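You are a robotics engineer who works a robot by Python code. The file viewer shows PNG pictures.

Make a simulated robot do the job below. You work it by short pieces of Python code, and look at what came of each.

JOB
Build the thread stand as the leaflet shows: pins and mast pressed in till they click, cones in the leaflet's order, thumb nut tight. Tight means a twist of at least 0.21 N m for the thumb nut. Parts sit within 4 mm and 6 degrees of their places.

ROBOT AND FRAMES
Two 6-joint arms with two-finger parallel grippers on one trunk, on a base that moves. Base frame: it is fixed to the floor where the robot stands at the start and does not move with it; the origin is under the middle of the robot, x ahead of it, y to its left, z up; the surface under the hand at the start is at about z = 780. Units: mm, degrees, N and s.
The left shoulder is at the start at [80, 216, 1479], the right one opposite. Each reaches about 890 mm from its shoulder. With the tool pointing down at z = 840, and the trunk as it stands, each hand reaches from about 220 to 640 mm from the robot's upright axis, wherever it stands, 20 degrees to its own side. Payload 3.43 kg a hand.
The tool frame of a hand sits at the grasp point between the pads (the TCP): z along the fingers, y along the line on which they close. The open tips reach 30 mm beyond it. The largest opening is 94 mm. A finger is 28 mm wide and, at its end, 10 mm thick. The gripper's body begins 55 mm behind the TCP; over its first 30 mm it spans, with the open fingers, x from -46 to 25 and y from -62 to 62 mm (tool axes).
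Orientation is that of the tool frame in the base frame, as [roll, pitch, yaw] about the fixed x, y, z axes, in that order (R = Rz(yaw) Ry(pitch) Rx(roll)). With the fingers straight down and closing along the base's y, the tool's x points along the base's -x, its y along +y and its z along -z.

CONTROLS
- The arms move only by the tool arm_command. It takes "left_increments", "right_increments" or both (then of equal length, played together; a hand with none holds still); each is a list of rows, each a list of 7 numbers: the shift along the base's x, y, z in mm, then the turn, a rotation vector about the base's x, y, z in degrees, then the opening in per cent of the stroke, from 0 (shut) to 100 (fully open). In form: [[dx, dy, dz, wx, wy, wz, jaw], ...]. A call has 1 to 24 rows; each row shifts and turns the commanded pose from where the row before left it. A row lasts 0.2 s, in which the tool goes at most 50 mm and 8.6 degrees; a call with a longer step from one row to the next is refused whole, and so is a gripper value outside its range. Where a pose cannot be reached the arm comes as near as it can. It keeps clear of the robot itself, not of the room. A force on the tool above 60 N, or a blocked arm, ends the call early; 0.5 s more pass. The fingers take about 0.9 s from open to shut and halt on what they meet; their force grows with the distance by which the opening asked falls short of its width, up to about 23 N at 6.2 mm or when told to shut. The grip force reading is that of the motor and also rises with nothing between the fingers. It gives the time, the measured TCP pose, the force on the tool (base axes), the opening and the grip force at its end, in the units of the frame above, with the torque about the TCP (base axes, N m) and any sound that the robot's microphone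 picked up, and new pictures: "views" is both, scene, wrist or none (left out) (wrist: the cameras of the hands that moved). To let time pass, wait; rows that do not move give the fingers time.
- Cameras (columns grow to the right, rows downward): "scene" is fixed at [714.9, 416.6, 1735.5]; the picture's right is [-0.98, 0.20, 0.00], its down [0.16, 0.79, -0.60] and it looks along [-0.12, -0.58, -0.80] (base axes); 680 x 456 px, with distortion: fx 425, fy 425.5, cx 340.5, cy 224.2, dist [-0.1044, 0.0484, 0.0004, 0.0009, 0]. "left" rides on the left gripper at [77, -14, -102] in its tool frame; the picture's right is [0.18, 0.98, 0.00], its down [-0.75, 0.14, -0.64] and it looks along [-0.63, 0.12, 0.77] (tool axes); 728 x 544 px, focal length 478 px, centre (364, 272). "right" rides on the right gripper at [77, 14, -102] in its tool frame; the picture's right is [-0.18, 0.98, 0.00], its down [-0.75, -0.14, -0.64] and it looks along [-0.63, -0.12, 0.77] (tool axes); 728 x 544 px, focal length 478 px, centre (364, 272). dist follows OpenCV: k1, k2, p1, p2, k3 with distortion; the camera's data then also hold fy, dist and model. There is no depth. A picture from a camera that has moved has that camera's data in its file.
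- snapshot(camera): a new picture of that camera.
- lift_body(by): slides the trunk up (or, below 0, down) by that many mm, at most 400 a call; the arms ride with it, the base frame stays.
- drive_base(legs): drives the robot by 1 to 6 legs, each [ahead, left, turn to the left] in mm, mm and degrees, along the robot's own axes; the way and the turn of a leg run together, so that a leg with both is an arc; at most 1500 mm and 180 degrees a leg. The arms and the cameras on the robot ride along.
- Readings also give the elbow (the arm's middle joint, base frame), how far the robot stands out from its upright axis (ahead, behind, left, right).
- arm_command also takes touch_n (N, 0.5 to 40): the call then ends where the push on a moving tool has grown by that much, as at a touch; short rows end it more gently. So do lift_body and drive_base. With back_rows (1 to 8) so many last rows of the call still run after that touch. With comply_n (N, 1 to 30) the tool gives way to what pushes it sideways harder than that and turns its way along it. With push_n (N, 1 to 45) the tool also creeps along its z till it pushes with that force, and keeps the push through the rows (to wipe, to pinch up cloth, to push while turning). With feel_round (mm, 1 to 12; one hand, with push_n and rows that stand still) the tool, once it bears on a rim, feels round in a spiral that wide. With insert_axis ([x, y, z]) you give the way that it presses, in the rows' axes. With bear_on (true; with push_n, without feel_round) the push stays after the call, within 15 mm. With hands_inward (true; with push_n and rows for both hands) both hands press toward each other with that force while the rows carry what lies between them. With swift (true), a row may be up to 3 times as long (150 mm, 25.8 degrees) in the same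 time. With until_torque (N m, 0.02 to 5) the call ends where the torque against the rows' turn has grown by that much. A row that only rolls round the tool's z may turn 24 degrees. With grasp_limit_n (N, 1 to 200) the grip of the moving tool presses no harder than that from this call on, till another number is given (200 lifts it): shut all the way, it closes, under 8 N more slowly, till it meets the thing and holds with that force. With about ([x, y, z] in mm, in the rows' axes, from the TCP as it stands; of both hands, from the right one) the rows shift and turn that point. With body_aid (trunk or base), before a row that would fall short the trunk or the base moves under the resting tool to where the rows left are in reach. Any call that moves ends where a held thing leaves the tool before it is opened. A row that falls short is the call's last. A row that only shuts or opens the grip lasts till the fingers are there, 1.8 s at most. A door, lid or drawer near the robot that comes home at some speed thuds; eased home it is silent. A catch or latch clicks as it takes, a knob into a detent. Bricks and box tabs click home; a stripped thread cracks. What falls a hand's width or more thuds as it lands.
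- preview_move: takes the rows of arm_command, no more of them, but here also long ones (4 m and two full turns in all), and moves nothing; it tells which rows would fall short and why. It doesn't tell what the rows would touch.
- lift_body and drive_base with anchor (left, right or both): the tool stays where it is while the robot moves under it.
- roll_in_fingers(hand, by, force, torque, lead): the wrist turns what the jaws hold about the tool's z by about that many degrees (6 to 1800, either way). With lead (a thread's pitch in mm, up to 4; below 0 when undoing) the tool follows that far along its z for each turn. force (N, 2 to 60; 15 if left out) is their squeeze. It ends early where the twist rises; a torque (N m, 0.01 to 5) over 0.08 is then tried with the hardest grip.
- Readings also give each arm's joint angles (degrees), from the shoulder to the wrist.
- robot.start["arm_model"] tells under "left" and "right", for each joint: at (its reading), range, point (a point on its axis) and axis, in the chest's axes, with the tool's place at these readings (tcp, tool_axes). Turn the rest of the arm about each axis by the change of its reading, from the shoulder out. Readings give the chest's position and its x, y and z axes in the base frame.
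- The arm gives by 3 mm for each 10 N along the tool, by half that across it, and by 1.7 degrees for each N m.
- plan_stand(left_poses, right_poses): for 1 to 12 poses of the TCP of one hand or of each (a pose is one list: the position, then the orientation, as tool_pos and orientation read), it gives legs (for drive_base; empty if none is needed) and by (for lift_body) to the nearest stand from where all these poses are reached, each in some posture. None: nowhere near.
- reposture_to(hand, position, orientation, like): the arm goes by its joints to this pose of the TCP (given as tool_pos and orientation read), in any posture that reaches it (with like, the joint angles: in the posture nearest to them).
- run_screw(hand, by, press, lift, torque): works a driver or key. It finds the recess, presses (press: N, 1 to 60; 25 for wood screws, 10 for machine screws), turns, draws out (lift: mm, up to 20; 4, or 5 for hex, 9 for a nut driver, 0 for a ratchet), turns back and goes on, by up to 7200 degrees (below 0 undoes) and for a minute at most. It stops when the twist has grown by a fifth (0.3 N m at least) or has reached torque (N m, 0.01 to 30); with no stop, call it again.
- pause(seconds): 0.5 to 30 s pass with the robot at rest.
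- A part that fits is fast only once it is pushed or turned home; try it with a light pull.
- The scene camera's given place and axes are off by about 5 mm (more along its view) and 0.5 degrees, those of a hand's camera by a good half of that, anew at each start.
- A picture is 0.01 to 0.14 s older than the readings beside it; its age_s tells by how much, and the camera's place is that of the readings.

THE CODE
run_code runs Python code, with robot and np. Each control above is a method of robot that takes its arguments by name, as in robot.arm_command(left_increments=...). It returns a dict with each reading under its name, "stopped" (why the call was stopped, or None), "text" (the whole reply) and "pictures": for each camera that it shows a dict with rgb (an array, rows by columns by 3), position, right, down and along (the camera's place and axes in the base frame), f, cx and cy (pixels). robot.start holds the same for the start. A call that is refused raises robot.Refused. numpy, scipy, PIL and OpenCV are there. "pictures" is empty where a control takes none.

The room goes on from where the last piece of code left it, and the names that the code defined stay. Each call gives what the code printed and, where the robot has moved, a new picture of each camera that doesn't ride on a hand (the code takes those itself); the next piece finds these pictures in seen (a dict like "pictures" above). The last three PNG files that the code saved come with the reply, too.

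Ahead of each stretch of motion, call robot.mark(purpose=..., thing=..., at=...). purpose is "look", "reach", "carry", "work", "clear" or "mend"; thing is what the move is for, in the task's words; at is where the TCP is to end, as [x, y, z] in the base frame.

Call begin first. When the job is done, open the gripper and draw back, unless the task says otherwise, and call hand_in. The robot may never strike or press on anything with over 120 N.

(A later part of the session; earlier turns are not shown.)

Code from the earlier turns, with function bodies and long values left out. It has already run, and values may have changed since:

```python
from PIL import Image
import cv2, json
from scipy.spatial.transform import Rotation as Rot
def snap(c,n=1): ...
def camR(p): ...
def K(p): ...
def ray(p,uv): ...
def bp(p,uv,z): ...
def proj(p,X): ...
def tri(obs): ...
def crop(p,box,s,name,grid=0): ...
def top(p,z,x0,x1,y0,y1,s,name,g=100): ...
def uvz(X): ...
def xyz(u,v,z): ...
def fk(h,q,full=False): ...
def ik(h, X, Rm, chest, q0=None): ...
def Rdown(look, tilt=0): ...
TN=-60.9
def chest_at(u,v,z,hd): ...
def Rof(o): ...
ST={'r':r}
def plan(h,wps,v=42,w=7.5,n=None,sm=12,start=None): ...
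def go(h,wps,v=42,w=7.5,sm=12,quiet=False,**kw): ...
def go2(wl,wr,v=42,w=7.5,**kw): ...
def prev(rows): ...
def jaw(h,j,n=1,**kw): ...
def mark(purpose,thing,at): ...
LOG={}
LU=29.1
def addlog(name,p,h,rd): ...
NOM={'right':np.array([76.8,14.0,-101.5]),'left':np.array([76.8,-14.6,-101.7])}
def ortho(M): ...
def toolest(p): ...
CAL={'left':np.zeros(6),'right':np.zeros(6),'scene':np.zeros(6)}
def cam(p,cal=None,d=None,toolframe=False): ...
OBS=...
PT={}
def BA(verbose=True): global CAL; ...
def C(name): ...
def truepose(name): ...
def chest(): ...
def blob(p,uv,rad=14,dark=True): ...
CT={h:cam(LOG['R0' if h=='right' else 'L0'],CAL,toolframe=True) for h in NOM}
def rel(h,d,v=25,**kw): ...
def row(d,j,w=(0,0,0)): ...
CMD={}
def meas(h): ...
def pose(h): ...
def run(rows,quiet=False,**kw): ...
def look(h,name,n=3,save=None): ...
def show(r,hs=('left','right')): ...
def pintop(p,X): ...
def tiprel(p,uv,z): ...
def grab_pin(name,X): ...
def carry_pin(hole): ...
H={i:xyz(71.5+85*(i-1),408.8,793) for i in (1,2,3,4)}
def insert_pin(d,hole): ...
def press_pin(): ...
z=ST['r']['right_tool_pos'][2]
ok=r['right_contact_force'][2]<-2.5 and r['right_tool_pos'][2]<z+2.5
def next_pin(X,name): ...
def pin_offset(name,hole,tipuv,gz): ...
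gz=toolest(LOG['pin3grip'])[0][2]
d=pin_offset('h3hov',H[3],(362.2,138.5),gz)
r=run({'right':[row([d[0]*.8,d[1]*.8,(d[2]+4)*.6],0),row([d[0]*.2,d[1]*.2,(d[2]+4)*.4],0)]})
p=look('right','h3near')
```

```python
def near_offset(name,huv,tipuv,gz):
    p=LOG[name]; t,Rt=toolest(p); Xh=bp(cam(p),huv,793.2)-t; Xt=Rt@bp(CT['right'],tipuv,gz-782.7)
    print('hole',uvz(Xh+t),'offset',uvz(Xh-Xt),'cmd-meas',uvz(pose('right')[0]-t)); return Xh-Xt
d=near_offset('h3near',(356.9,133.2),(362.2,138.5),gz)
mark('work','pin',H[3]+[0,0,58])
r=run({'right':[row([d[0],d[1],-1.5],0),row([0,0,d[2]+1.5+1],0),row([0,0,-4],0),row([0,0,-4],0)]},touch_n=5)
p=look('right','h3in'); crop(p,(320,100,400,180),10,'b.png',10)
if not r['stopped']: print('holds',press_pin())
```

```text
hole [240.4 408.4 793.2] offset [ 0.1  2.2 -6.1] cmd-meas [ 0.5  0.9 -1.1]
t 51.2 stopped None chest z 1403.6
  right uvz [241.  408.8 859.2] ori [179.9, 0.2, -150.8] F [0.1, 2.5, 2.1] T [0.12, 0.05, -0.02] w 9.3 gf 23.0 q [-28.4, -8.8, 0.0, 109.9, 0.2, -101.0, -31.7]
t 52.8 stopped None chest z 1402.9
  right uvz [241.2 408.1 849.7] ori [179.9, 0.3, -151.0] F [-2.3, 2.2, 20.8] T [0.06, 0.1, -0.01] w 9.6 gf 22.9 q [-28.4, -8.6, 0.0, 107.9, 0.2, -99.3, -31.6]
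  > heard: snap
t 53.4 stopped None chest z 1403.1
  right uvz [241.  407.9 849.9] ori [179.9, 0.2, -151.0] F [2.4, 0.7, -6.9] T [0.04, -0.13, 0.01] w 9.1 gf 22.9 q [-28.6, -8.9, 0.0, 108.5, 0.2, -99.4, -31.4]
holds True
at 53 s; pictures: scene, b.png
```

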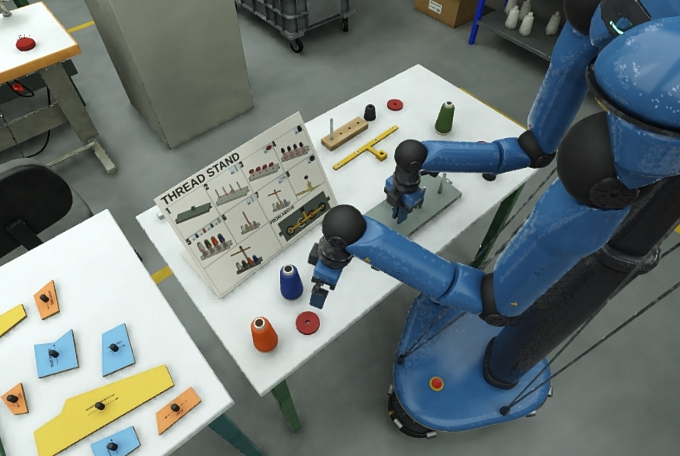

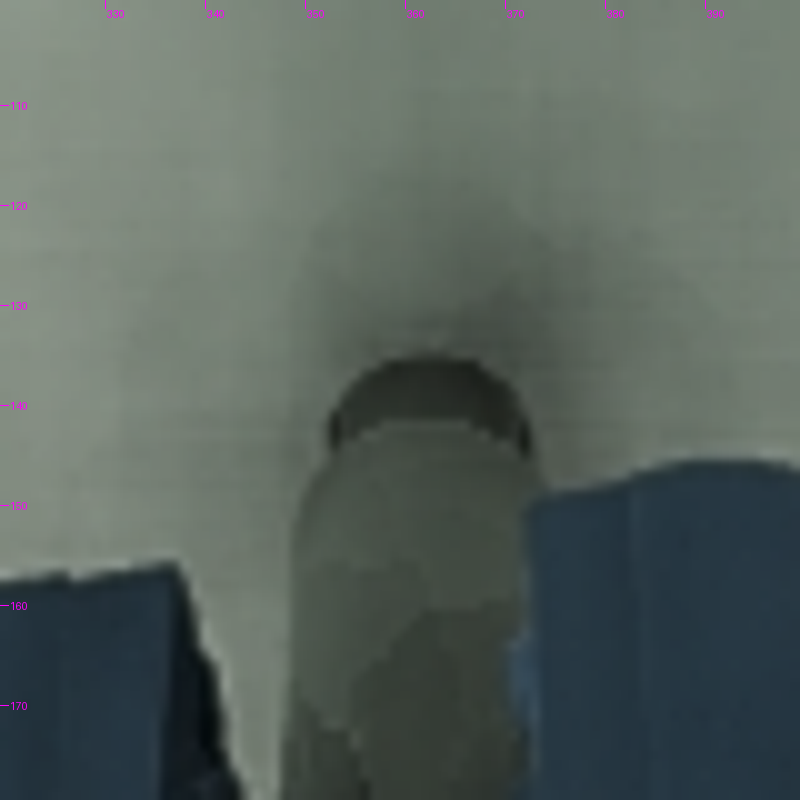

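```python
PT['pin4']=xyz(169.8,786.2,882.8)
p=next_pin(PT['pin4'],'pin4pre'); Image.fromarray(p['rgb']).save('a.png')
grab_pin('pin4pre',PT['pin4']); look('right','pin4grip')
H[4]=xyz(325.6,408,793)
carry_pin(H[4])
p=look('right','h4hov',save='r.png'); crop(p,(320,80,400,180),10,'b.png',10)
```

```text
released at [240.8 407.9 849.7]
t 57.6 stopped None chest z 1402.7
  right uvz [172.  787.8 923.5] ori [179.8, -0.6, -150.8] F [-0.4, 1.2, 0.8] T [-0.04, 0.0, -0.01] w 29.4 gf 0.0 q [10.4, 37.5, 0.0, 57.5, -0.5, -95.4, -70.6]
pin top [368.9 174. ] 100 [365.9 172.9] [ -1.7  -2.4 -40.3]
t 59.6 stopped None chest z 1402.8
  right uvz [168.  783.5 856.7] ori [179.9, -0.5, -150.9] F [-0.1, 0.6, 0.5] T [-0.04, 0.03, 0.0] w 9.2 gf 23.2 q [10.8, 38.7, 0.0, 43.2, -0.3, -82.1, -70.9]
t 62.7 stopped None chest z 1402.8
  right uvz [326.  406.8 898. ] ori [179.8, -0.1, -150.9] F [-0.6, 0.0, -0.7] T [-0.01, 0.0, 0.02] w 9.2 gf 23.3 q [-35.7, 4.0, 0.0, 103.3, 0.1, -107.5, -24.4]
at 63 s; pictures: scene, a.png, r.png, b.png
```

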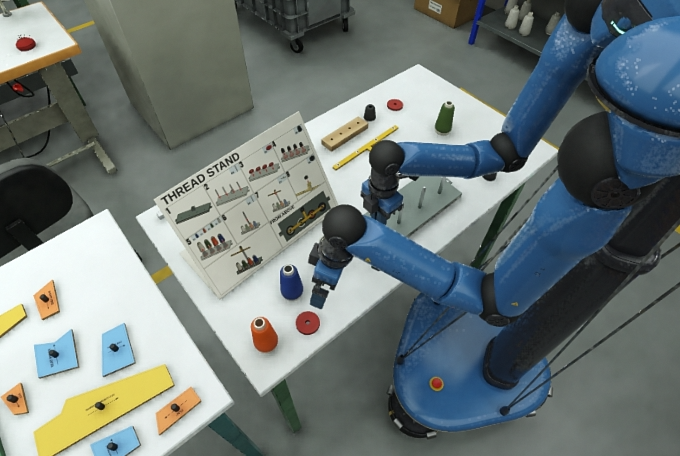

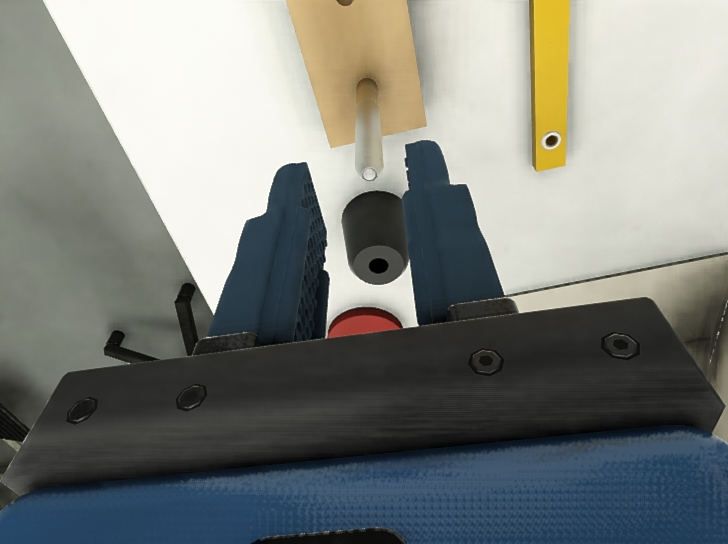

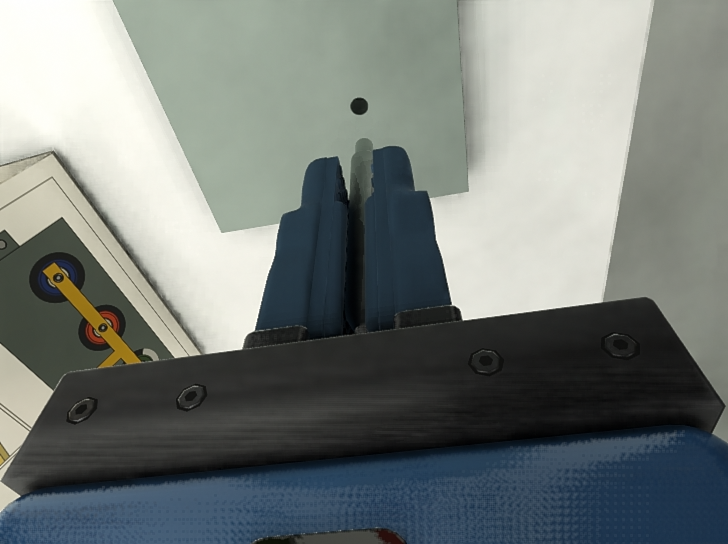

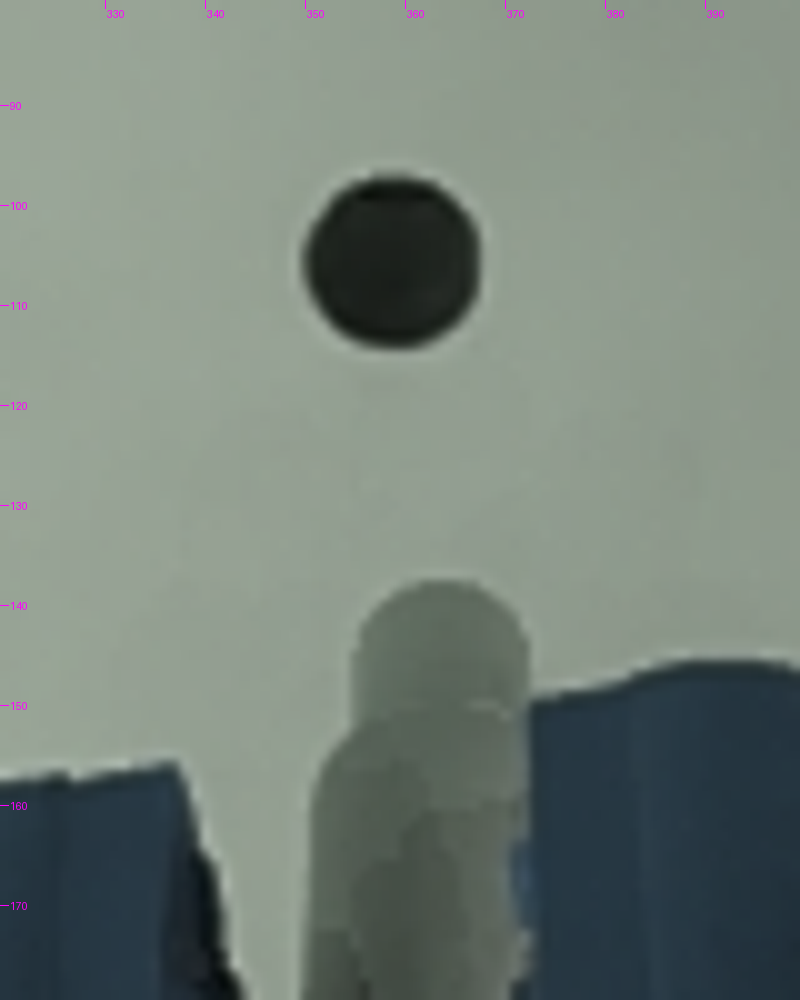

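```python
gz=toolest(LOG['pin4grip'])[0][2]; print(gz)
d=pin_offset('h4hov',H[4],(363.7,146.2),gz)
r=run({'right':[row([d[0]*.8,d[1]*.8,(d[2]+4)*.6],0),row([d[0]*.2,d[1]*.2,(d[2]+4)*.4],0)]})
p=look('right','h4near'); crop(p,(320,100,400,180),10,'b.png',10)
crop(LOG['pin4grip'],(280,100,460,350),4,'a.png',10)
```

```text
856.1007415280546
hole px [358.9 105.8] 17.5 hole [324.9 408.3 793.2] tip [  3.6   0.3 -73.4] offset [ -4.7   1.2 -31.6]
t 63.5 stopped None chest z 1402.8
  right uvz [320.6 408.8 870.5] ori [179.8, -0.2, -150.9] F [0.3, 0.3, -0.4] T [0.01, 0.01, 0.01] w 9.2 gf 23.1 q [-35.0, 2.7, 0.0, 99.6, 0.1, -102.6, -25.1]
at 64 s; pictures: scene, b.png, a.png
```

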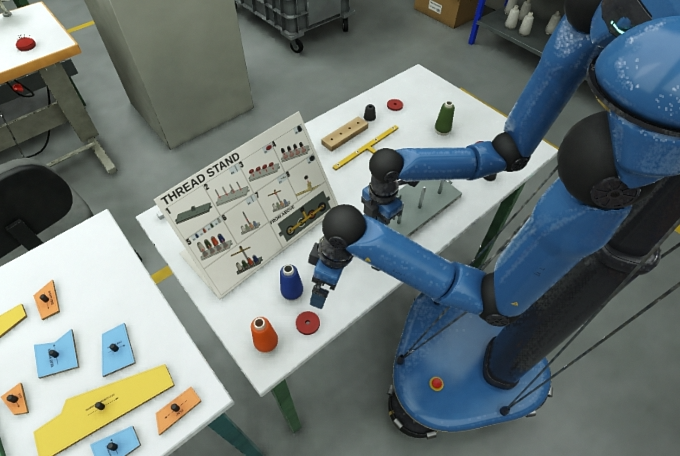

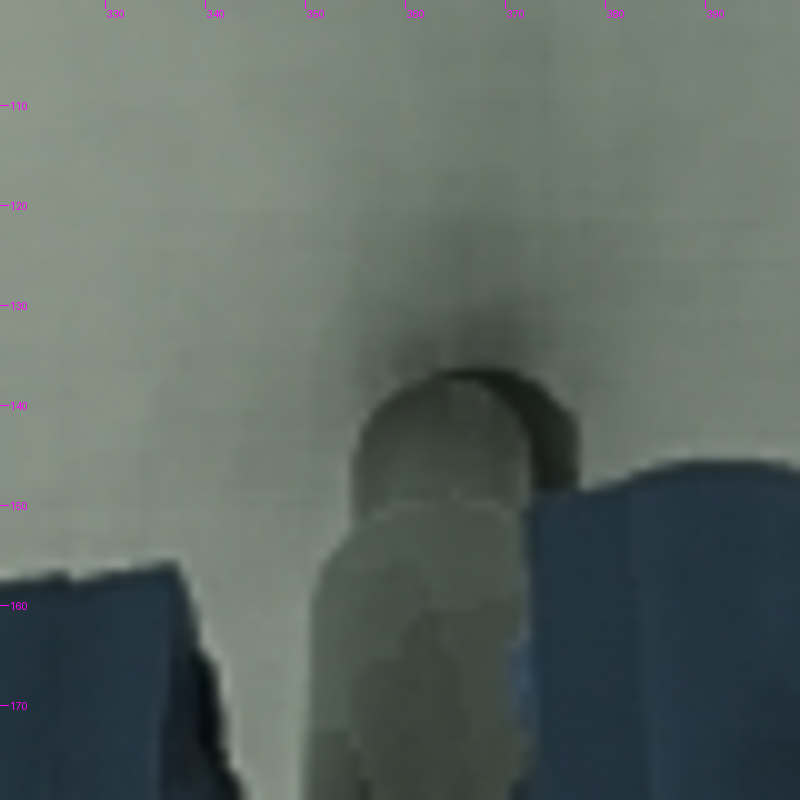

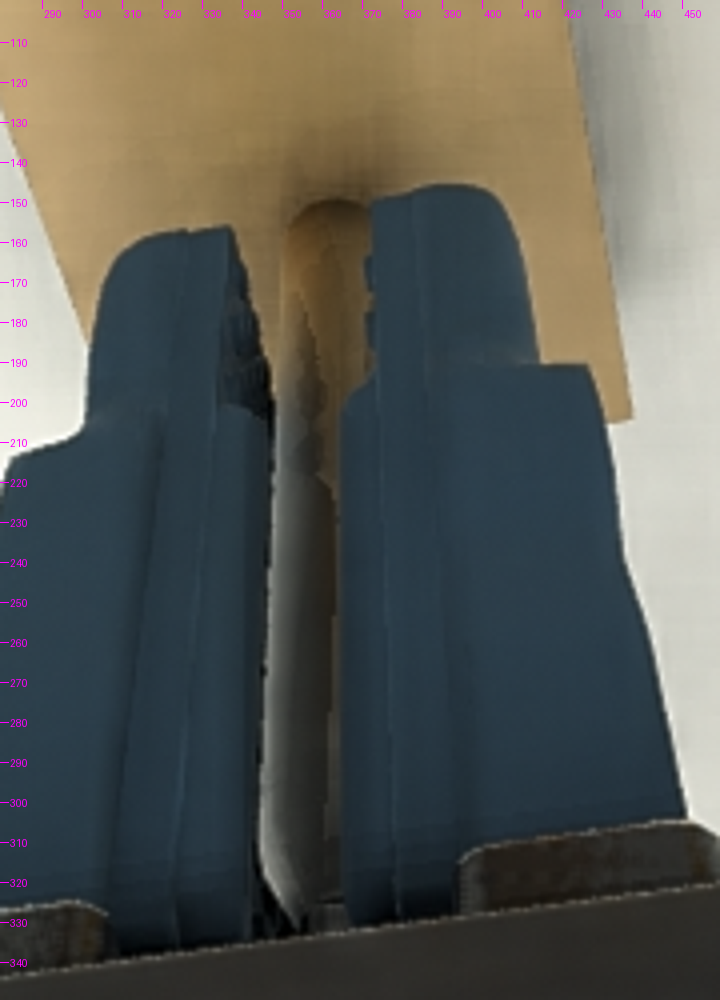

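```python
d=near_offset('h4near',(367.7,145.7),(363.7,146.2),gz)
mark('work','pin',H[4]+[0,0,58])
r=run({'right':[row([d[0]*.9,d[1]*.9,-1],0),row([0,0,d[2]+1+.5],0),row([0,0,-4],0),row([0,0,-4],0)]},touch_n=5)
p=look('right','h4in'); crop(p,(320,100,400,180),10,'b.png',10)
if not r['stopped']: print('holds',press_pin())
```

```text
hole [325.7 407.7 793.2] offset [ 1.6 -1.4 -3.2] cmd-meas [ 0.3  0.  -0.7]
t 64.8 stopped None chest z 1402.8
  right uvz [322.7 407.4 859.7] ori [179.7, 0.1, -151.0] F [-0.1, 2.8, 3.2] T [0.15, -0.05, -0.02] w 9.2 gf 23.1 q [-35.0, 2.6, 0.0, 97.9, 0.4, -100.6, -25.1]
t 66.3 stopped None chest z 1402.6
  right uvz [323.5 407.4 849.5] ori [179.9, 0.3, -151.0] F [-1.1, 2.2, 20.4] T [0.1, 0.0, 0.0] w 9.5 gf 22.9 q [-35.1, 2.6, 0.0, 96.0, 0.3, -98.5, -25.0]
  > heard: snap
t 66.9 stopped None chest z 1402.1
  right uvz [323.6 407.6 849.5] ori [179.7, 0.2, -151.0] F [3.3, 2.7, -6.4] T [0.15, -0.19, -0.01] w 9.4 gf 23.5 q [-35.1, 2.4, 0.0, 96.5, 0.3, -98.9, -25.0]
holds True
at 67 s; pictures: scene, b.png
```

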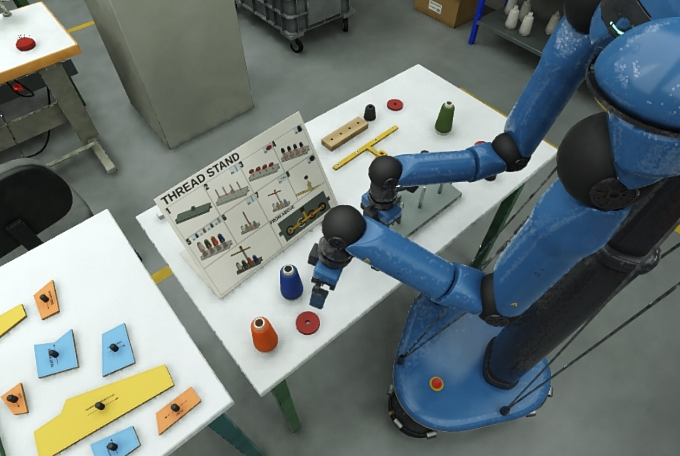

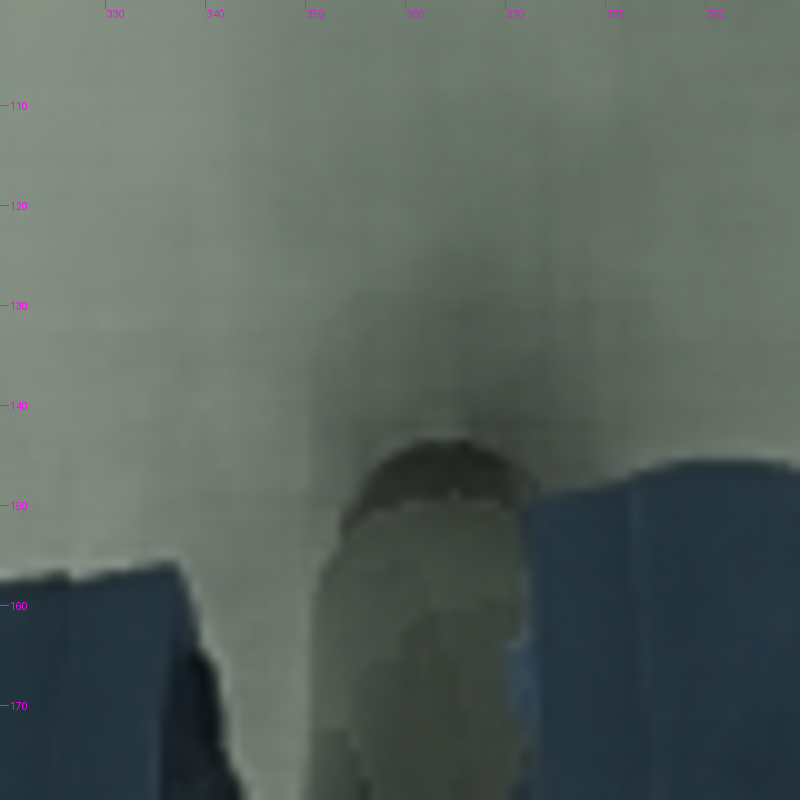

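```python
Image.fromarray(LOG['pin4grip']['rgb']).save('a.png'); Image.fromarray(LOG['pin3pre']['rgb']).save('b.png')
crop(LOG['pin4pre'],(300,160,728,420),4,'c.png',20)
c=cam(LOG['pin4pre'])
print('holdD',uvz(bp(c,(378.3,265.5),821.6)),'pad near edge',uvz(bp(c,(365,307.5),777.2)))
print('prop',uvz(bp(c,(505,290),777.2)),uvz(bp(c,(727,254),777.2)))
print('leaf corner',uvz(bp(cam(LOG['h4hov']),(53,151),777.2)),uvz(bp(cam(LOG['h3hov']),(135,278),777.2)),uvz(bp(cam(LOG['h4hov']),(0,165),777.2)),uvz(bp(cam(LOG['h3hov']),(0,307),777.2)),uvz(bp(cam(LOG['h4hov']),(204,354),777.2)))
cs=cam(LOG['S'])
for z in (1000,1010,1020,1030,1040): print(z,uvz(bp(cs,(153.5,199),z)),uvz(bp(cs,(298,110.5),z)))
for n,uv in dict(lfL=(220.5,298),lfR=(339,207),prop=(179,253),mast=(160,219)).items(): print(n,uvz(bp(cs,uv,777.2)))
for k,z in dict(green=889.7,nut=792,holdB=821.6,holdC=821.6,padC=785.5,sock=823).items(): print(k,uvz(bp(cs,OBS['S'][k],z)))
print('pad4',uvz(bp(C('h1hov'),(3,487),785.5)), uvz(bp(C('R1'),(716,372),785.5)))
```

```text
holdD [257.8 795.3 821.6] pad near edge [329.  816.  777.2]
prop [331.  716.6 777.2] [326.5 572.6 777.2]
leaf corner [324.1 565.9 777.2] [325.  565.9 777.2] [325.9 597.3 777.2] [331.5 662.5 777.2] [485.  552.7 777.2]
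1000 [ 749.7  723.8 1000. ] [ 307.3  759.  1000. ]
1010 [ 750.7  713.7 1010. ] [ 314.3  748.5 1010. ]
1020 [ 751.8  703.6 1020. ] [ 321.4  737.9 1020. ]
1030 [ 752.9  693.5 1030. ] [ 328.5  727.3 1030. ]
1040 [ 753.9  683.5 1040. ] [ 335.5  716.8 1040. ]
lfL [739.3 536.  777.2]
lfR [322.7 566.9 777.2]
prop [756.7 725.  777.2]
mast [744.7 866.  777.2]
green [-166.6  600.5  889.7]
nut [-21.1 551.1 792. ]
holdB [-78.3 463.9 821.6]
holdC [-117.9  363.3  821.6]
padC [-200.2  453.3  785.5]
sock [197.6 475.1 823. ]
pad4 [356.9 820.4 785.5] [378.7 832.7 785.5]
at 67 s; pictures: a.png, b.png, c.png
```

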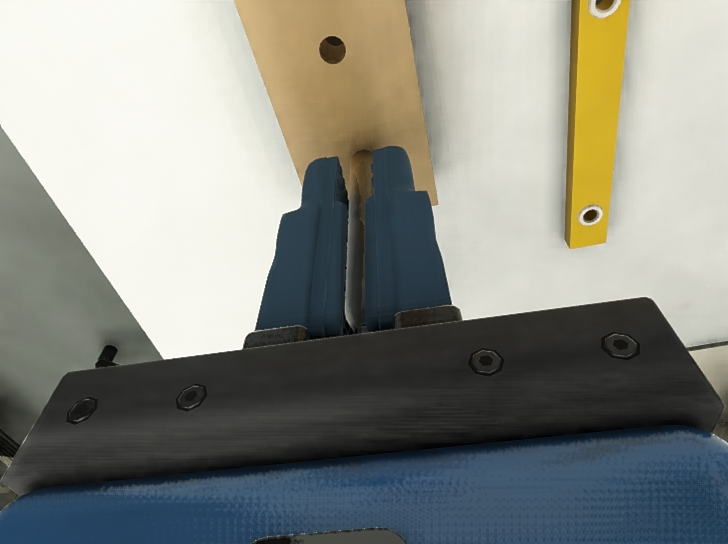

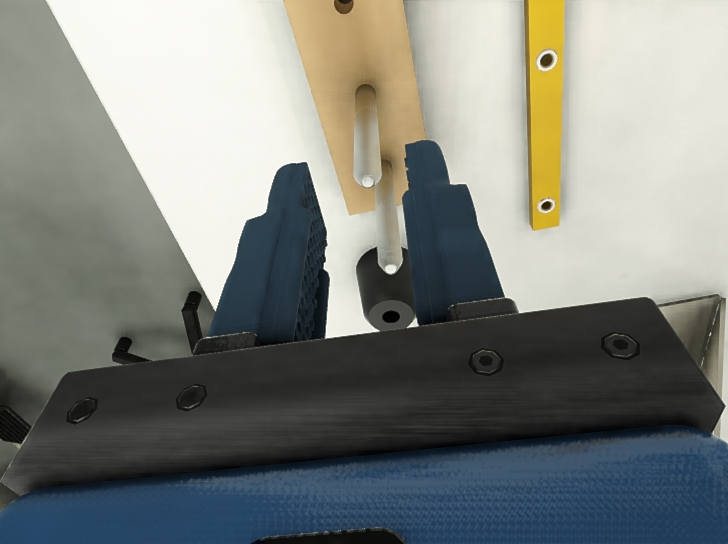

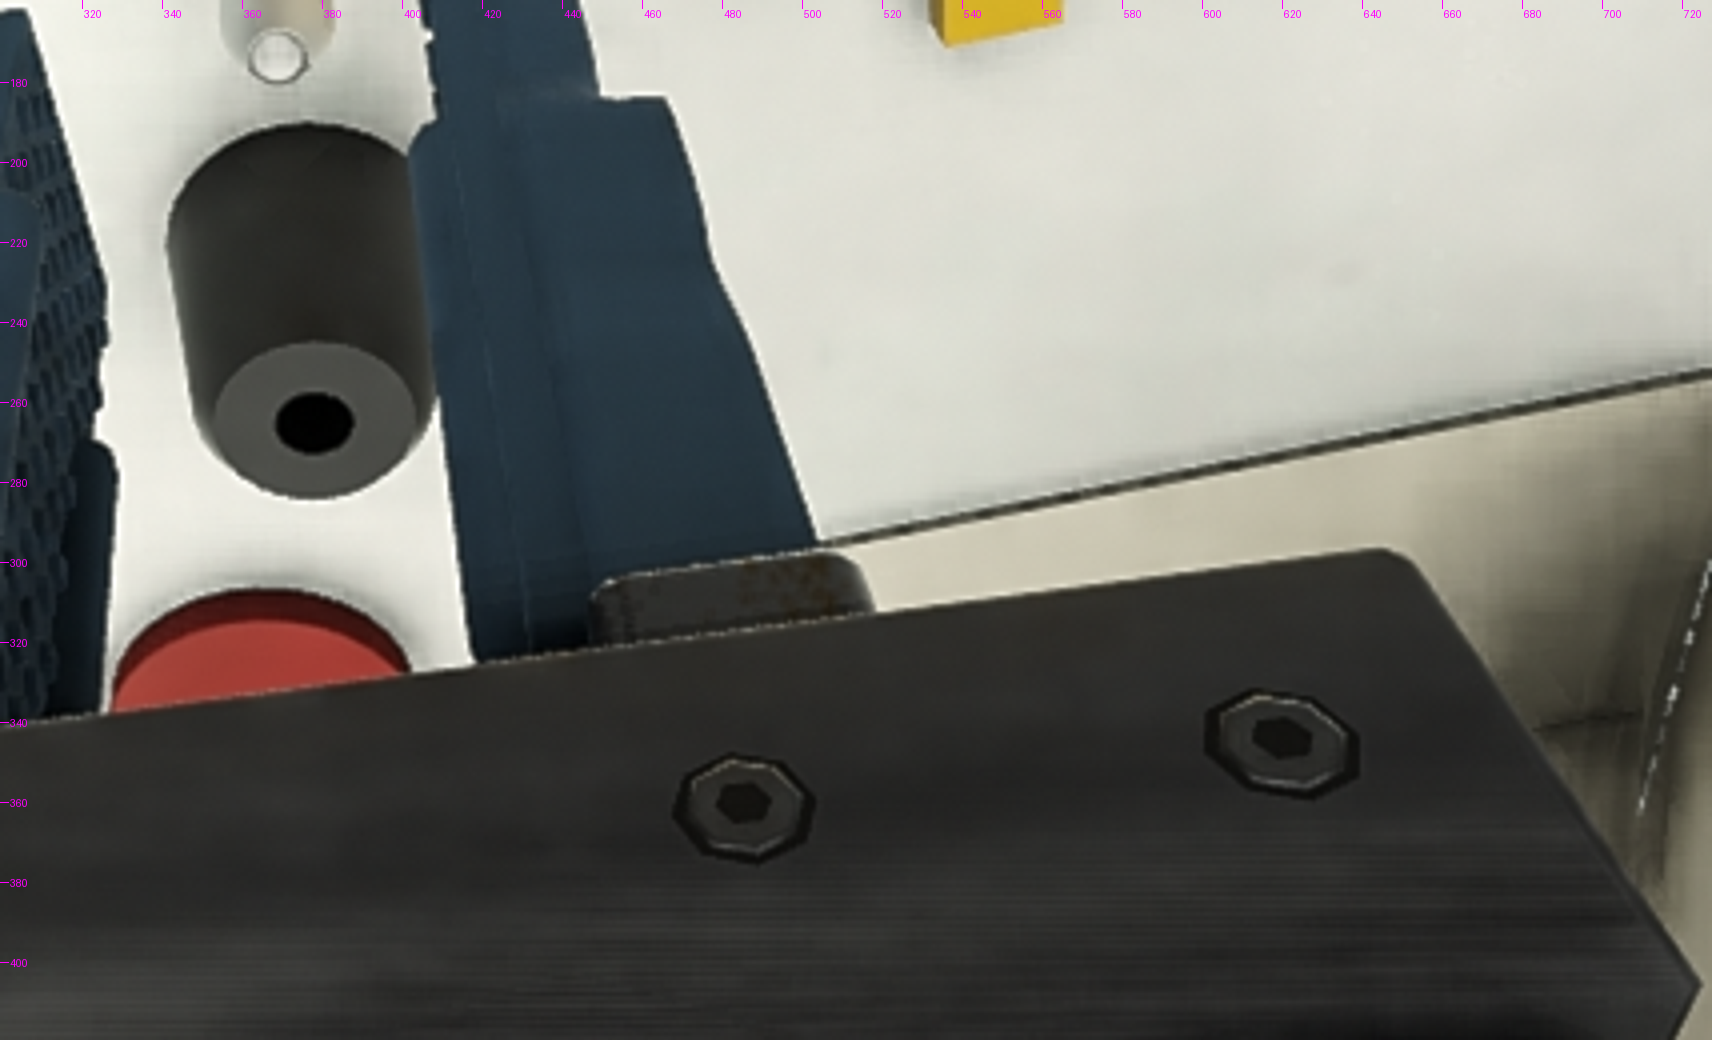

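```python
t=pose('right')[0]; mark('clear','pin',[t[0],t[1],925])
r=jaw('right',28,quiet=True); CMD.pop('right'); t=pose('right')[0]; print(uvz(t))
PIN={1:xyz(71.6,408.8,883),2:xyz(156.3,408.5,883),3:xyz(241,408.1,883),4:xyz(325.8,407.8,883)}
padC=xyz(-200.2,453.3,785.5); padA=PT['padA']; LA=TN-10
mark('reach','red pads',[padC[0],padC[1],809])
wr=[(np.array([t[0],t[1],926]),Rdown(LU),32),(xyz(150,500,930),Rdown(TN+55),55),(xyz(-170,465,905),Rdown(TN),82),(xyz(-200.2,453.3,870),Rdown(TN),82)]
wl=[(xyz(605,335,935),Rdown(LA),82),(np.array([padA[0],padA[1],880]),Rdown(LA),82)]
r=go2(wl,wr)
pl=look('left','padApre',save='l.png'); pr=look('right','padCpre',save='r.png')
print(proj(cam(pl),padA),proj(cam(pr),padC))
```

```text
[323.6 407.8 849.4]
t 72.1 stopped None chest z 1403.4
  left uvz [600.2 336.7 935.9] ori [179.6, 0.9, 113.2] F [-0.2, -0.9, -0.3] T [-0.02, 0.01, 0.03] w 78.8 gf 0.1 q [9.3, 6.2, 0.0, 107.6, 0.3, -112.8, -44.9]
  right uvz [-16.9 482.7 919.2] ori [-179.8, -0.4, 146.1] F [-0.9, 0.2, -0.1] T [-0.01, 0.01, 0.04] w 66.2 gf 0.0 q [29.7, -18.1, 0.0, 128.7, -0.4, -110.9, -26.9]
  > right hand out of reach, approached as far as the arm can: row 12 (row 12: the arm would meet the robot's body; short by 25.0 mm and 4.0 degrees)
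[389.1  81.8] [ -71.8 -122.8]
at 72 s; pictures: scene, l.png, r.png
```

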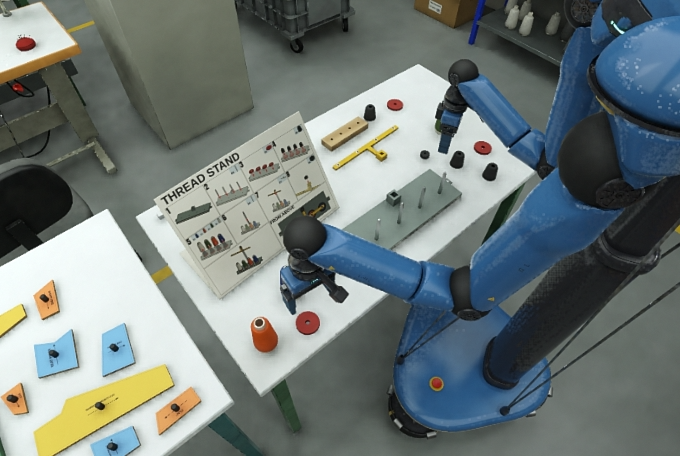

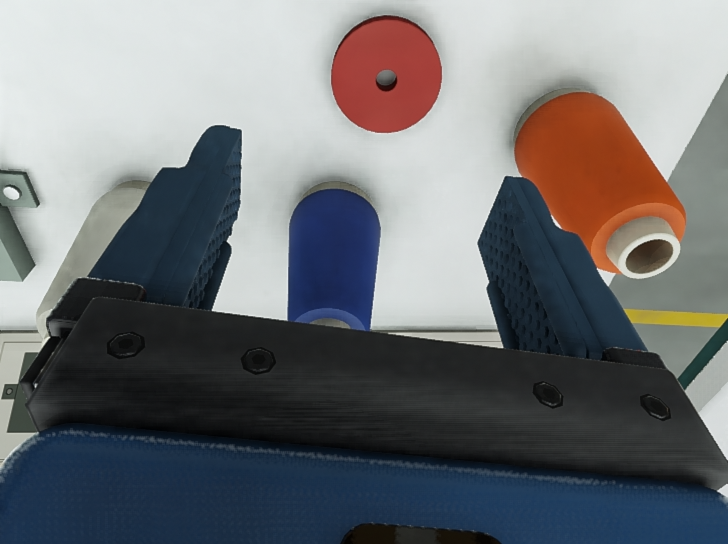

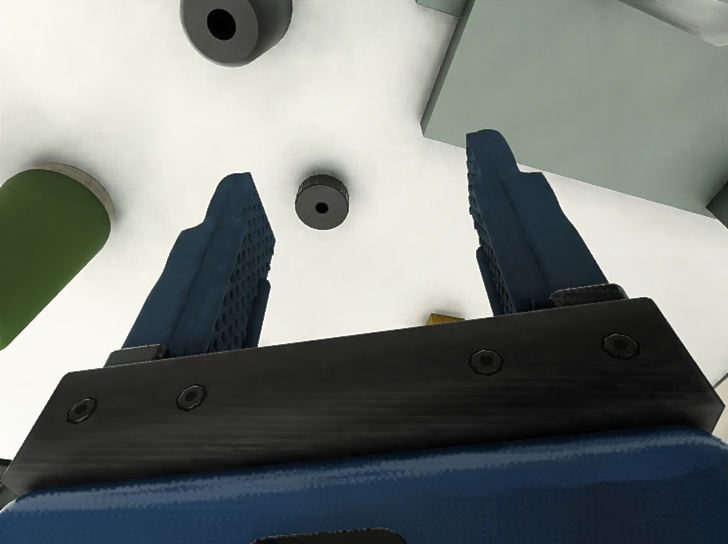

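```python
def check(h,rows,ch=None,start=None,q=None,verbose=False):
    ch=ch or chest(); t,Rt=start or pose(h); q=q if q is not None else ST['r'][h+'_joint angles']; out=[]
    for a in rows:
        t=t+np.array(a[:3]); Rt=Rot.from_rotvec(np.radians(a[3:6])).as_matrix()@Rt
        q,e,el=ik(h,t,Rt,ch,q); out.append((e,np.hypot(el[0]-ch[0],el[1]-ch[1]),el[2],q[5],q[3],q[6]))
        if verbose: print('   ',uvz(t),q,round(e,1),round(out[-1][1]))
    o=np.array(out); big=max(np.linalg.norm(np.array(rows)[:,:3],axis=1))
    print(h,'rows',len(rows),'max step %.0f ik err %.1f min elbow r %.0f min elbow z %.0f wrist %.0f elbow %.0f..%.0f J7 %.0f..%.0f'%(big,o[:,0].max(),o[:,1].min(),o[:,2].min(),o[:,3].min(),o[:,4].min(),o[:,4].max(),o[:,5].min(),o[:,5].max()))
    return o[:,0].max()<1.5 and o[:,1].min()>181
print(np.hypot(*(np.array(ST['r']['right_elbow'][:2])-chest()[:2])))
c=cam(LOG['padCpre']); print('holdB',uvz(bp(c,(221,24),821.6)),'nut',uvz(bp(c,(321.5,208),791)),uvz(bp(c,(321.5,208),795)))
LOG['r5']=LOG['padCpre']; LOG['l5']=LOG['padApre']
print('padA',uvz(bp(cam(LOG['l5']),(386,80.5),785.5)))
wr=[(xyz(-50,528,918),Rdown(TN+15),72),(xyz(-135,510,900),Rdown(TN),82),(xyz(-200.2,453.3,870),Rdown(TN),82)]
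check('right',plan('right',wr),verbose=True)
```

```text
177.79496618296034
holdB [-79.4 463.6 821.6] nut [-21.6 552.1 791. ] [-21.9 549.6 795. ]
padA [610.6 341.7 785.5]
    [-28.1 498.  918.8] [  32.5  -15.6    0.   126.6   -0.3 -111.2  -25.7] 0.0 184
    [-49.9 522.9 917.4] [  37.   -11.4    0.   122.7   -0.  -111.4  -22.7] 0.0 201
    [-86.3 520.3 910.3] [  44.5  -10.9    0.   121.1   -0.  -110.1  -23.3] 0.0 201
    [-125.5  511.3  901.8] [  52.7  -10.6    0.   119.2   -0.  -108.6  -24.5] 0.0 201
    [-157.6  490.4  889.6] [  60.5  -11.7    0.   117.9   -0.  -106.3  -30.6] 0.0 193
    [-187.   464.8  876.1] [  68.5  -12.7    0.   116.3   -0.  -103.7  -38.7] 0.0 186
    [-200.2  453.3  870. ] [  72.2  -12.8    0.   115.4   -0.  -102.6  -42.4] 0.0 186
right rows 7 max step 41 ik err 0.0 min elbow r 184 min elbow z 1041 wrist -111 elbow 115..127 J7 -42..-23
at 72 s; pictures: none, as the robot has not moved
```

```python
padA=xyz(611.3,342,785.5)
wl=[(np.array([padA[0],padA[1],915]),Rdown(LA),82),(np.array([padA[0],padA[1],870]),Rdown(LA),82)]
r=go2(wl,wr)
pl=look('left','padApre2',save='l.png'); pr=look('right','padCpre2',save='r.png')
print(proj(cam(pl),padA),proj(cam(pr),padC))
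```

```text
t 74.0 stopped None chest z 1403.4
  left uvz [611.6 338.3 871.1] ori [-179.9, 0.0, 109.2] F [-0.1, -0.4, -0.2] T [-0.02, -0.03, -0.01] w 76.9 gf 0.0 q [9.9, 6.3, 0.0, 95.6, 0.1, -101.9, -49.6]
  right uvz [-200.8  453.7  869.9] ori [179.9, 0.1, 118.9] F [0.4, -0.4, 0.1] T [0.02, 0.01, 0.0] w 77.2 gf 0.1 q [72.3, -12.7, 0.0, 115.5, 0.1, -102.8, -42.2]
[368.1 130.3] [363.6 123.4]
at 74 s; pictures: scene, l.png, r.png
```

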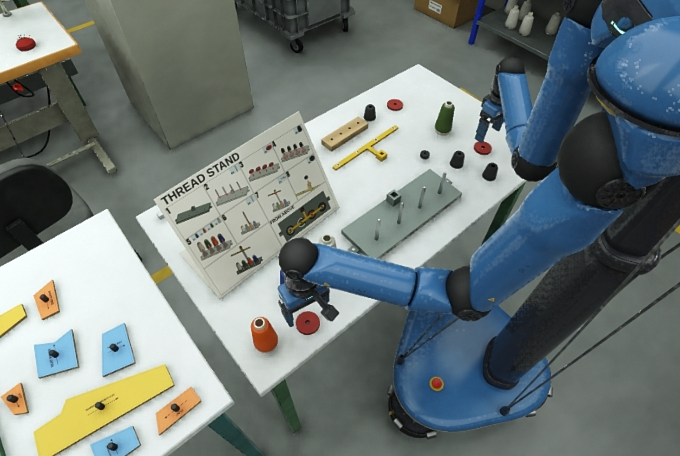

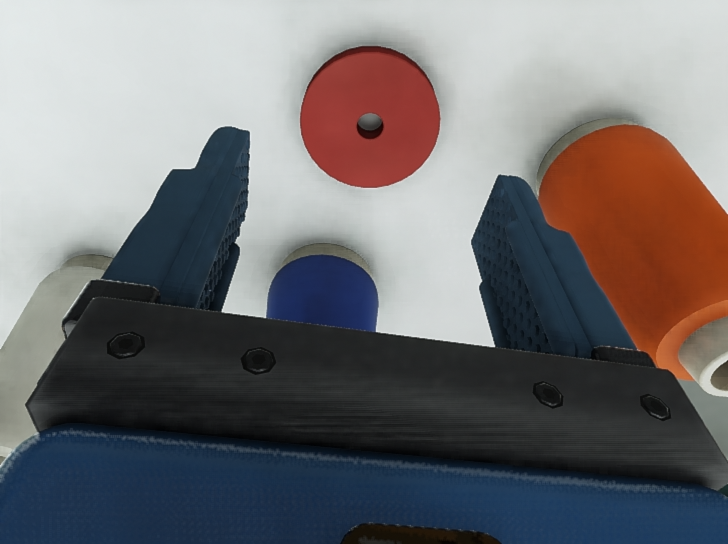

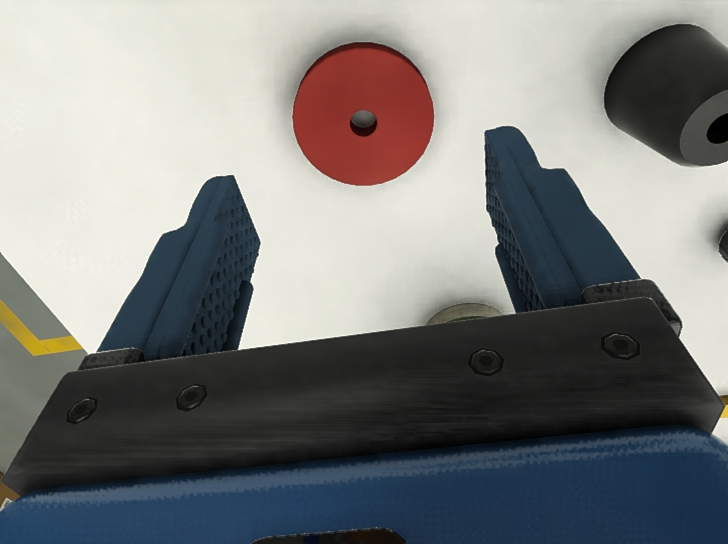

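```python
def padhole(p,uv,rad=22):
    im=p['rgb'].astype(float); u0,v0=np.round(uv).astype(int); w=im[v0-rad:v0+rad+1,u0-rad:u0+rad+1]
    red=w[...,0]-(w[...,1]+w[...,2])/2; ref=np.median(np.r_[red[0],red[-1],red[:,0],red[:,-1]])
    m=(red<ref*.68).astype(np.uint8); m=cv2.morphologyEx(m,cv2.MORPH_CLOSE,np.ones((3,3),np.uint8))
    n,lab,st,ce=cv2.connectedComponentsWithStats(m); k=1+np.argmin([np.hypot(*(c-rad))+(1e3 if s[4]<60 else 0) for c,s in zip(ce[1:],st[1:])])
    return np.array([u0-rad+ce[k][0],v0-rad+ce[k][1]]),round(2*np.sqrt(st[k][4]/np.pi),1)
a=padhole(pl,(370,126)); b=padhole(pr,(363,123)); print(a,b,padhole(LOG['l5'],(386,80),16),padhole(LOG['l3'],(378,43),16))
OBS['padApre2']=dict(padA=tuple(a[0])); OBS['l5']=dict(padA=tuple(padhole(LOG['l5'],(386,80),16)[0]),orange=(649,257),tabL=(11,192))
OBS['padCpre2']=dict(padC=tuple(b[0])); OBS['r5']=dict(holdB=(221,24),nut=(321.5,208),plBR=(421,136))
OBS['h2hov']=dict(h2=(360.6,110.0)); OBS['h3hov']=dict(h3=(366.6,103.3)); OBS['h4hov']=dict(h4=(358.9,105.8))
BA()
CT={h:cam(LOG['R0' if h=='right' else 'L0'],CAL,toolframe=True) for h in NOM}
```

```text
(array([369.7, 125.3]), np.float64(26.7)) (array([363. , 122.5]), np.float64(27.1)) (array([386. ,  79.6]), np.float64(21.8)) (array([378.4,  42.7]), np.float64(21.7))
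R0 rms 0.31 []
R1 rms 0.25 []
r2 rms 0.38 [('hub4', array([ 0.1, -1.3]))]
pin1pre rms 0.35 [('blk1', array([ 0.2, -1.2]))]
S rms 0.23 []
L0 rms 0.17 []
l3 rms 0.29 []
h1hov rms 0.11 []
pin1grip rms 0.3 []
h1hov2 rms 0.14 []
padApre2 rms 0.11 []
l5 rms 0.45 []
padCpre2 rms 0.0 []
r5 rms 0.09 []
h2hov rms 0.01 []
h3hov rms 0.03 []
h4hov rms 0.02 []
fing right [-0.2 -0.1  0.4 -0.4  0.6  0.1 -0.9  0.7] [14.2  0.6 30.8]
fing left [-0.6  0.4  0.1 -0.6] [14.2  0.6 30.8]
left [1.53, -2.81, -3.15, -0.02, -0.29, -0.2]
right [1.23, 0.95, -3.64, -0.15, 0.05, -0.12]
scene [-0.73, 5.27, 1.89, -0.03, -0.34, 0.42]
{'hub1': [74.9, 623.3, 797.0], 'hub2': [100.0, 622.0, 797.0], 'hub3': [101.5, 647.5, 797.1], 'hub4': [76.1, 648.8, 797.0], 'eye1': [-35.6, 706.8, 785.9], 'eye2': [49.0, 702.7, 785.9], 'eye3': [133.7, 698.5, 785.9], 'eye4': [218.2, 693.9, 786.0], 'holdA': [-20.6, 807.5, 822.4], 'blk1': [22.8, 766.7, 799.7], 'blk2': [25.2, 816.2, 799.6], 'blk1b': [23.3, 766.9, 777.9], 'hubb': [74.9, 623.4, 777.9], 'pin3': [129.5, 788.1, 883.5], 'padB': [-132.6, 795.1, 787.1], 'pin1': [50.2, 790.5, 883.5], 'pin2': [90.3, 788.8, 883.5], 'padA': [611.9, 340.2, 787.1], 'white': [467.1, 444.4, 889.6], 'blue': [591.5, 434.4, 889.6], 'orange': [717.0, 367.4, 889.6], 'tabL': [390.4, 427.1, 783.5], 'nut': [-21.2, 550.1, 793.4], 'holdB': [-78.8, 462.6, 822.4], 'padC': [-200.3, 452.1, 787.1], 'h1': [70.4, 409.4, 793.6], 'h2': [154.7, 408.4, 793.6], 'h3': [240.4, 407.9, 793.6], 'h4': [324.7, 408.3, 793.6], 'plBR': [17.6, 494.2, 793.6]}
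at 74 s; pictures: none, as the robot has not moved
```

```python
tg={}
for h,nm,k in (('left','padApre2','padA'),('right','padCpre2','padC')):
    p=LOG[nm]; X=bp(cam(p),OBS[nm][k],787.0); print(h,uvz(X),uvz(pose(h)[0]-toolest(p)[0])); tg[h]=np.array([X[0],X[1],810.5])
r=go2([(tg['left']+[0,0,9],Rdown(LA),76)],[(tg['right']+[0,0,9],Rdown(TN),76)],v=30,quiet=True)
r=run({h:[row((tg[h]-pose(h)[0])/2,72)]*2 for h in tg},touch_n=3)
r=run({h:[row([0,0,0],0)] for h in tg})
pl=look('left','padAgrip',save='l.png'); pr=look('right','padCgrip',save='r.png')
```

```text
left [612.2 339.2 787. ] [ 0.2 -1.1 -0.2]
right [-200.3  452.2  787. ] [ 0.2 -0.5 -0.4]
t 75.0 stopped None chest z 1403.4
  left uvz [611.1 339.9 830.6] ori [-179.8, 0.0, 108.8] F [0.7, 0.8, 0.2] T [-0.01, -0.01, -0.01] w 73.2 gf 0.1 q [9.9, 6.2, 0.0, 88.4, 0.1, -94.8, -50.1]
  right uvz [-199.5  452.5  836.8] ori [-180.0, 0.1, 118.9] F [-0.4, 0.7, -0.1] T [-0.02, 0.0, -0.05] w 72.0 gf 0.0 q [72.2, -13.1, 0.0, 109.7, 0.1, -96.6, -42.1]
  > right hand out of reach, approached as far as the arm can: row 2 (row 2: the arm would meet the robot's body; short by 5.0 mm and 0.0 degrees)
t 76.9 stopped stopped in row 2 (right hand): the force on the tool changed by as much as was asked; the commanded pose now lies on the row's line, as far along as the tool got chest z 1403.4
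  left uvz [612.2 340.5 809.6] ori [-179.8, 0.0, 108.8] F [0.5, 0.5, 0.2] T [0.0, 0.03, -0.04] w 68.0 gf 0.0 q [10.1, 6.6, 0.0, 84.5, 0.1, -91.2, -50.3]
  right uvz [-199.7  452.5  810.1] ori [-180.0, 0.0, 118.9] F [-0.3, 0.5, 0.7] T [0.02, 0.04, -0.03] w 67.3 gf 0.1 q [72.5, -13.0, 0.0, 104.9, 0.0, -91.9, -42.4]
  > stopped in row 2 (right hand): the force on the tool changed by as much as was asked; the commanded pose now lies on the row's line, as far along as the tool got
t 78.1 stopped None chest z 1403.4
  left uvz [612.3 340.6 809.9] ori [-179.8, 0.0, 108.7] F [-0.1, 0.6, 0.1] T [0.01, 0.0, -0.01] w 55.4 gf 22.6 q [10.1, 6.6, 0.0, 84.5, 0.1, -91.2, -50.3]
  right uvz [-201.1  451.8  810. ] ori [-180.0, 0.0, 118.9] F [-0.1, -1.2, 0.8] T [0.0, 0.0, 0.01] w 55.3 gf 23.1 q [72.6, -13.0, 0.0, 104.9, 0.0, -91.9, -42.5]
at 78 s; pictures: scene, l.png, r.png
```

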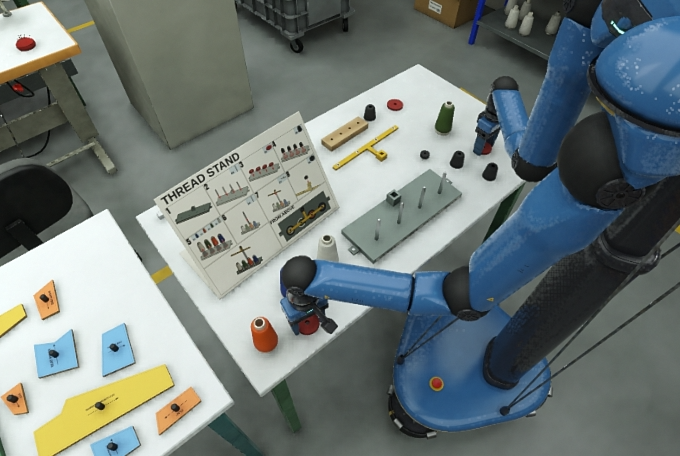

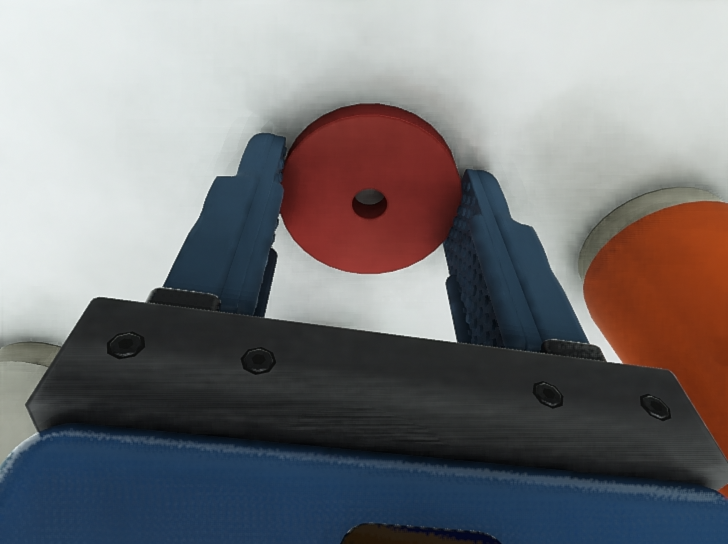

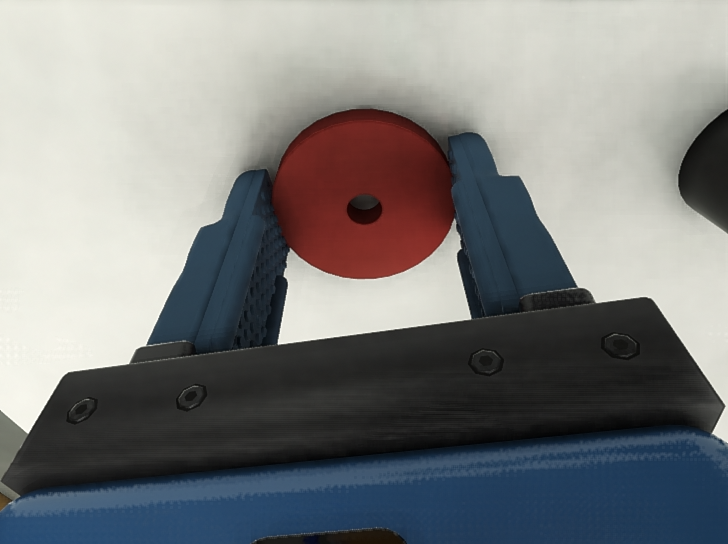

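```python
def padoff(h,p,zt=23,uv=(366,206)):
    huv,d=padhole(p,uv,28); o=bp(CT[h],huv,zt); print(h,'pad hole',huv,d,'tool',o); return o
oL=padoff('left',pl); oR=padoff('right',pr)
def over(pin,Rm,o,z): X=pin-Rm@np.array([o[0],o[1],0]); return np.array([X[0],X[1],z])
tl,tr=pose('left')[0],pose('right')[0]
wr=[(tr+xyz(3,8,35),Rdown(TN),0,25),(xyz(-135,515,905),None,0),(xyz(-50,535,922),Rdown(TN+8),0),(xyz(30,492,924),Rdown(TN+16),0),(over(PIN[1],Rdown(TN+20),oR,922),Rdown(TN+20),0,25)]
wl=[(tl+xyz(-2,-2,45),Rdown(LA),0,25),(xyz(520,345,912),None,0),(xyz(380,385,926),None,0),(over(PIN[4],Rdown(LA),oL,922),Rdown(LA),0,25)]
N=max(len(plan('left',wl)),len(plan('right',wr)))
ok=check('right',plan('right',wr,n=N))&check('left',plan('left',wl,n=N))
if ok:
    mark('carry','red pads',over(PIN[1],Rdown(TN+20),oR,829))
    r=go2(wl,wr)
    pl=look('left','padAhov',save='l.png'); pr=look('right','padChov',save='r.png')
    print(proj(cam(pl),[PIN[4],PIN[4]-[0,0,89.5]]),proj(cam(pr),[PIN[1],PIN[1]-[0,0,89.5]]))
```

```text
left pad hole [369.2 203. ] 32.5 tool [ 1.  -0.3 23. ]
right pad hole [364.  208.4] 32.6 tool [-1.1  0.1 23. ]
right rows 13 max step 42 ik err 0.0 min elbow r 185 min elbow z 1040 wrist -112 elbow 107..135 J7 -42..9
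left rows 13 max step 36 ik err 0.0 min elbow r 223 min elbow z 1041 wrist -113 elbow 86..113 J7 -50..-5
t 81.1 stopped None chest z 1403.4
  left uvz [327.5 407.8 924.9] ori [179.7, 0.2, 109.3] F [0.4, -0.4, 0.5] T [0.04, -0.02, -0.03] w 55.4 gf 22.9 q [-34.8, 4.1, 0.0, 108.0, -0.2, -112.0, -5.0]
  right uvz [ 68.2 406.  921. ] ori [-179.8, 0.1, 139.0] F [0.7, -0.5, -0.3] T [0.0, 0.02, 0.03] w 55.3 gf 22.9 q [1.3, -27.8, 0.0, 135.4, -0.3, -107.5, 8.6]
[[363.5 176.9]
 [361.6  86.4]] [[372.7 188.4]
 [370.6  94.2]]
at 81 s; pictures: scene, l.png, r.png
```

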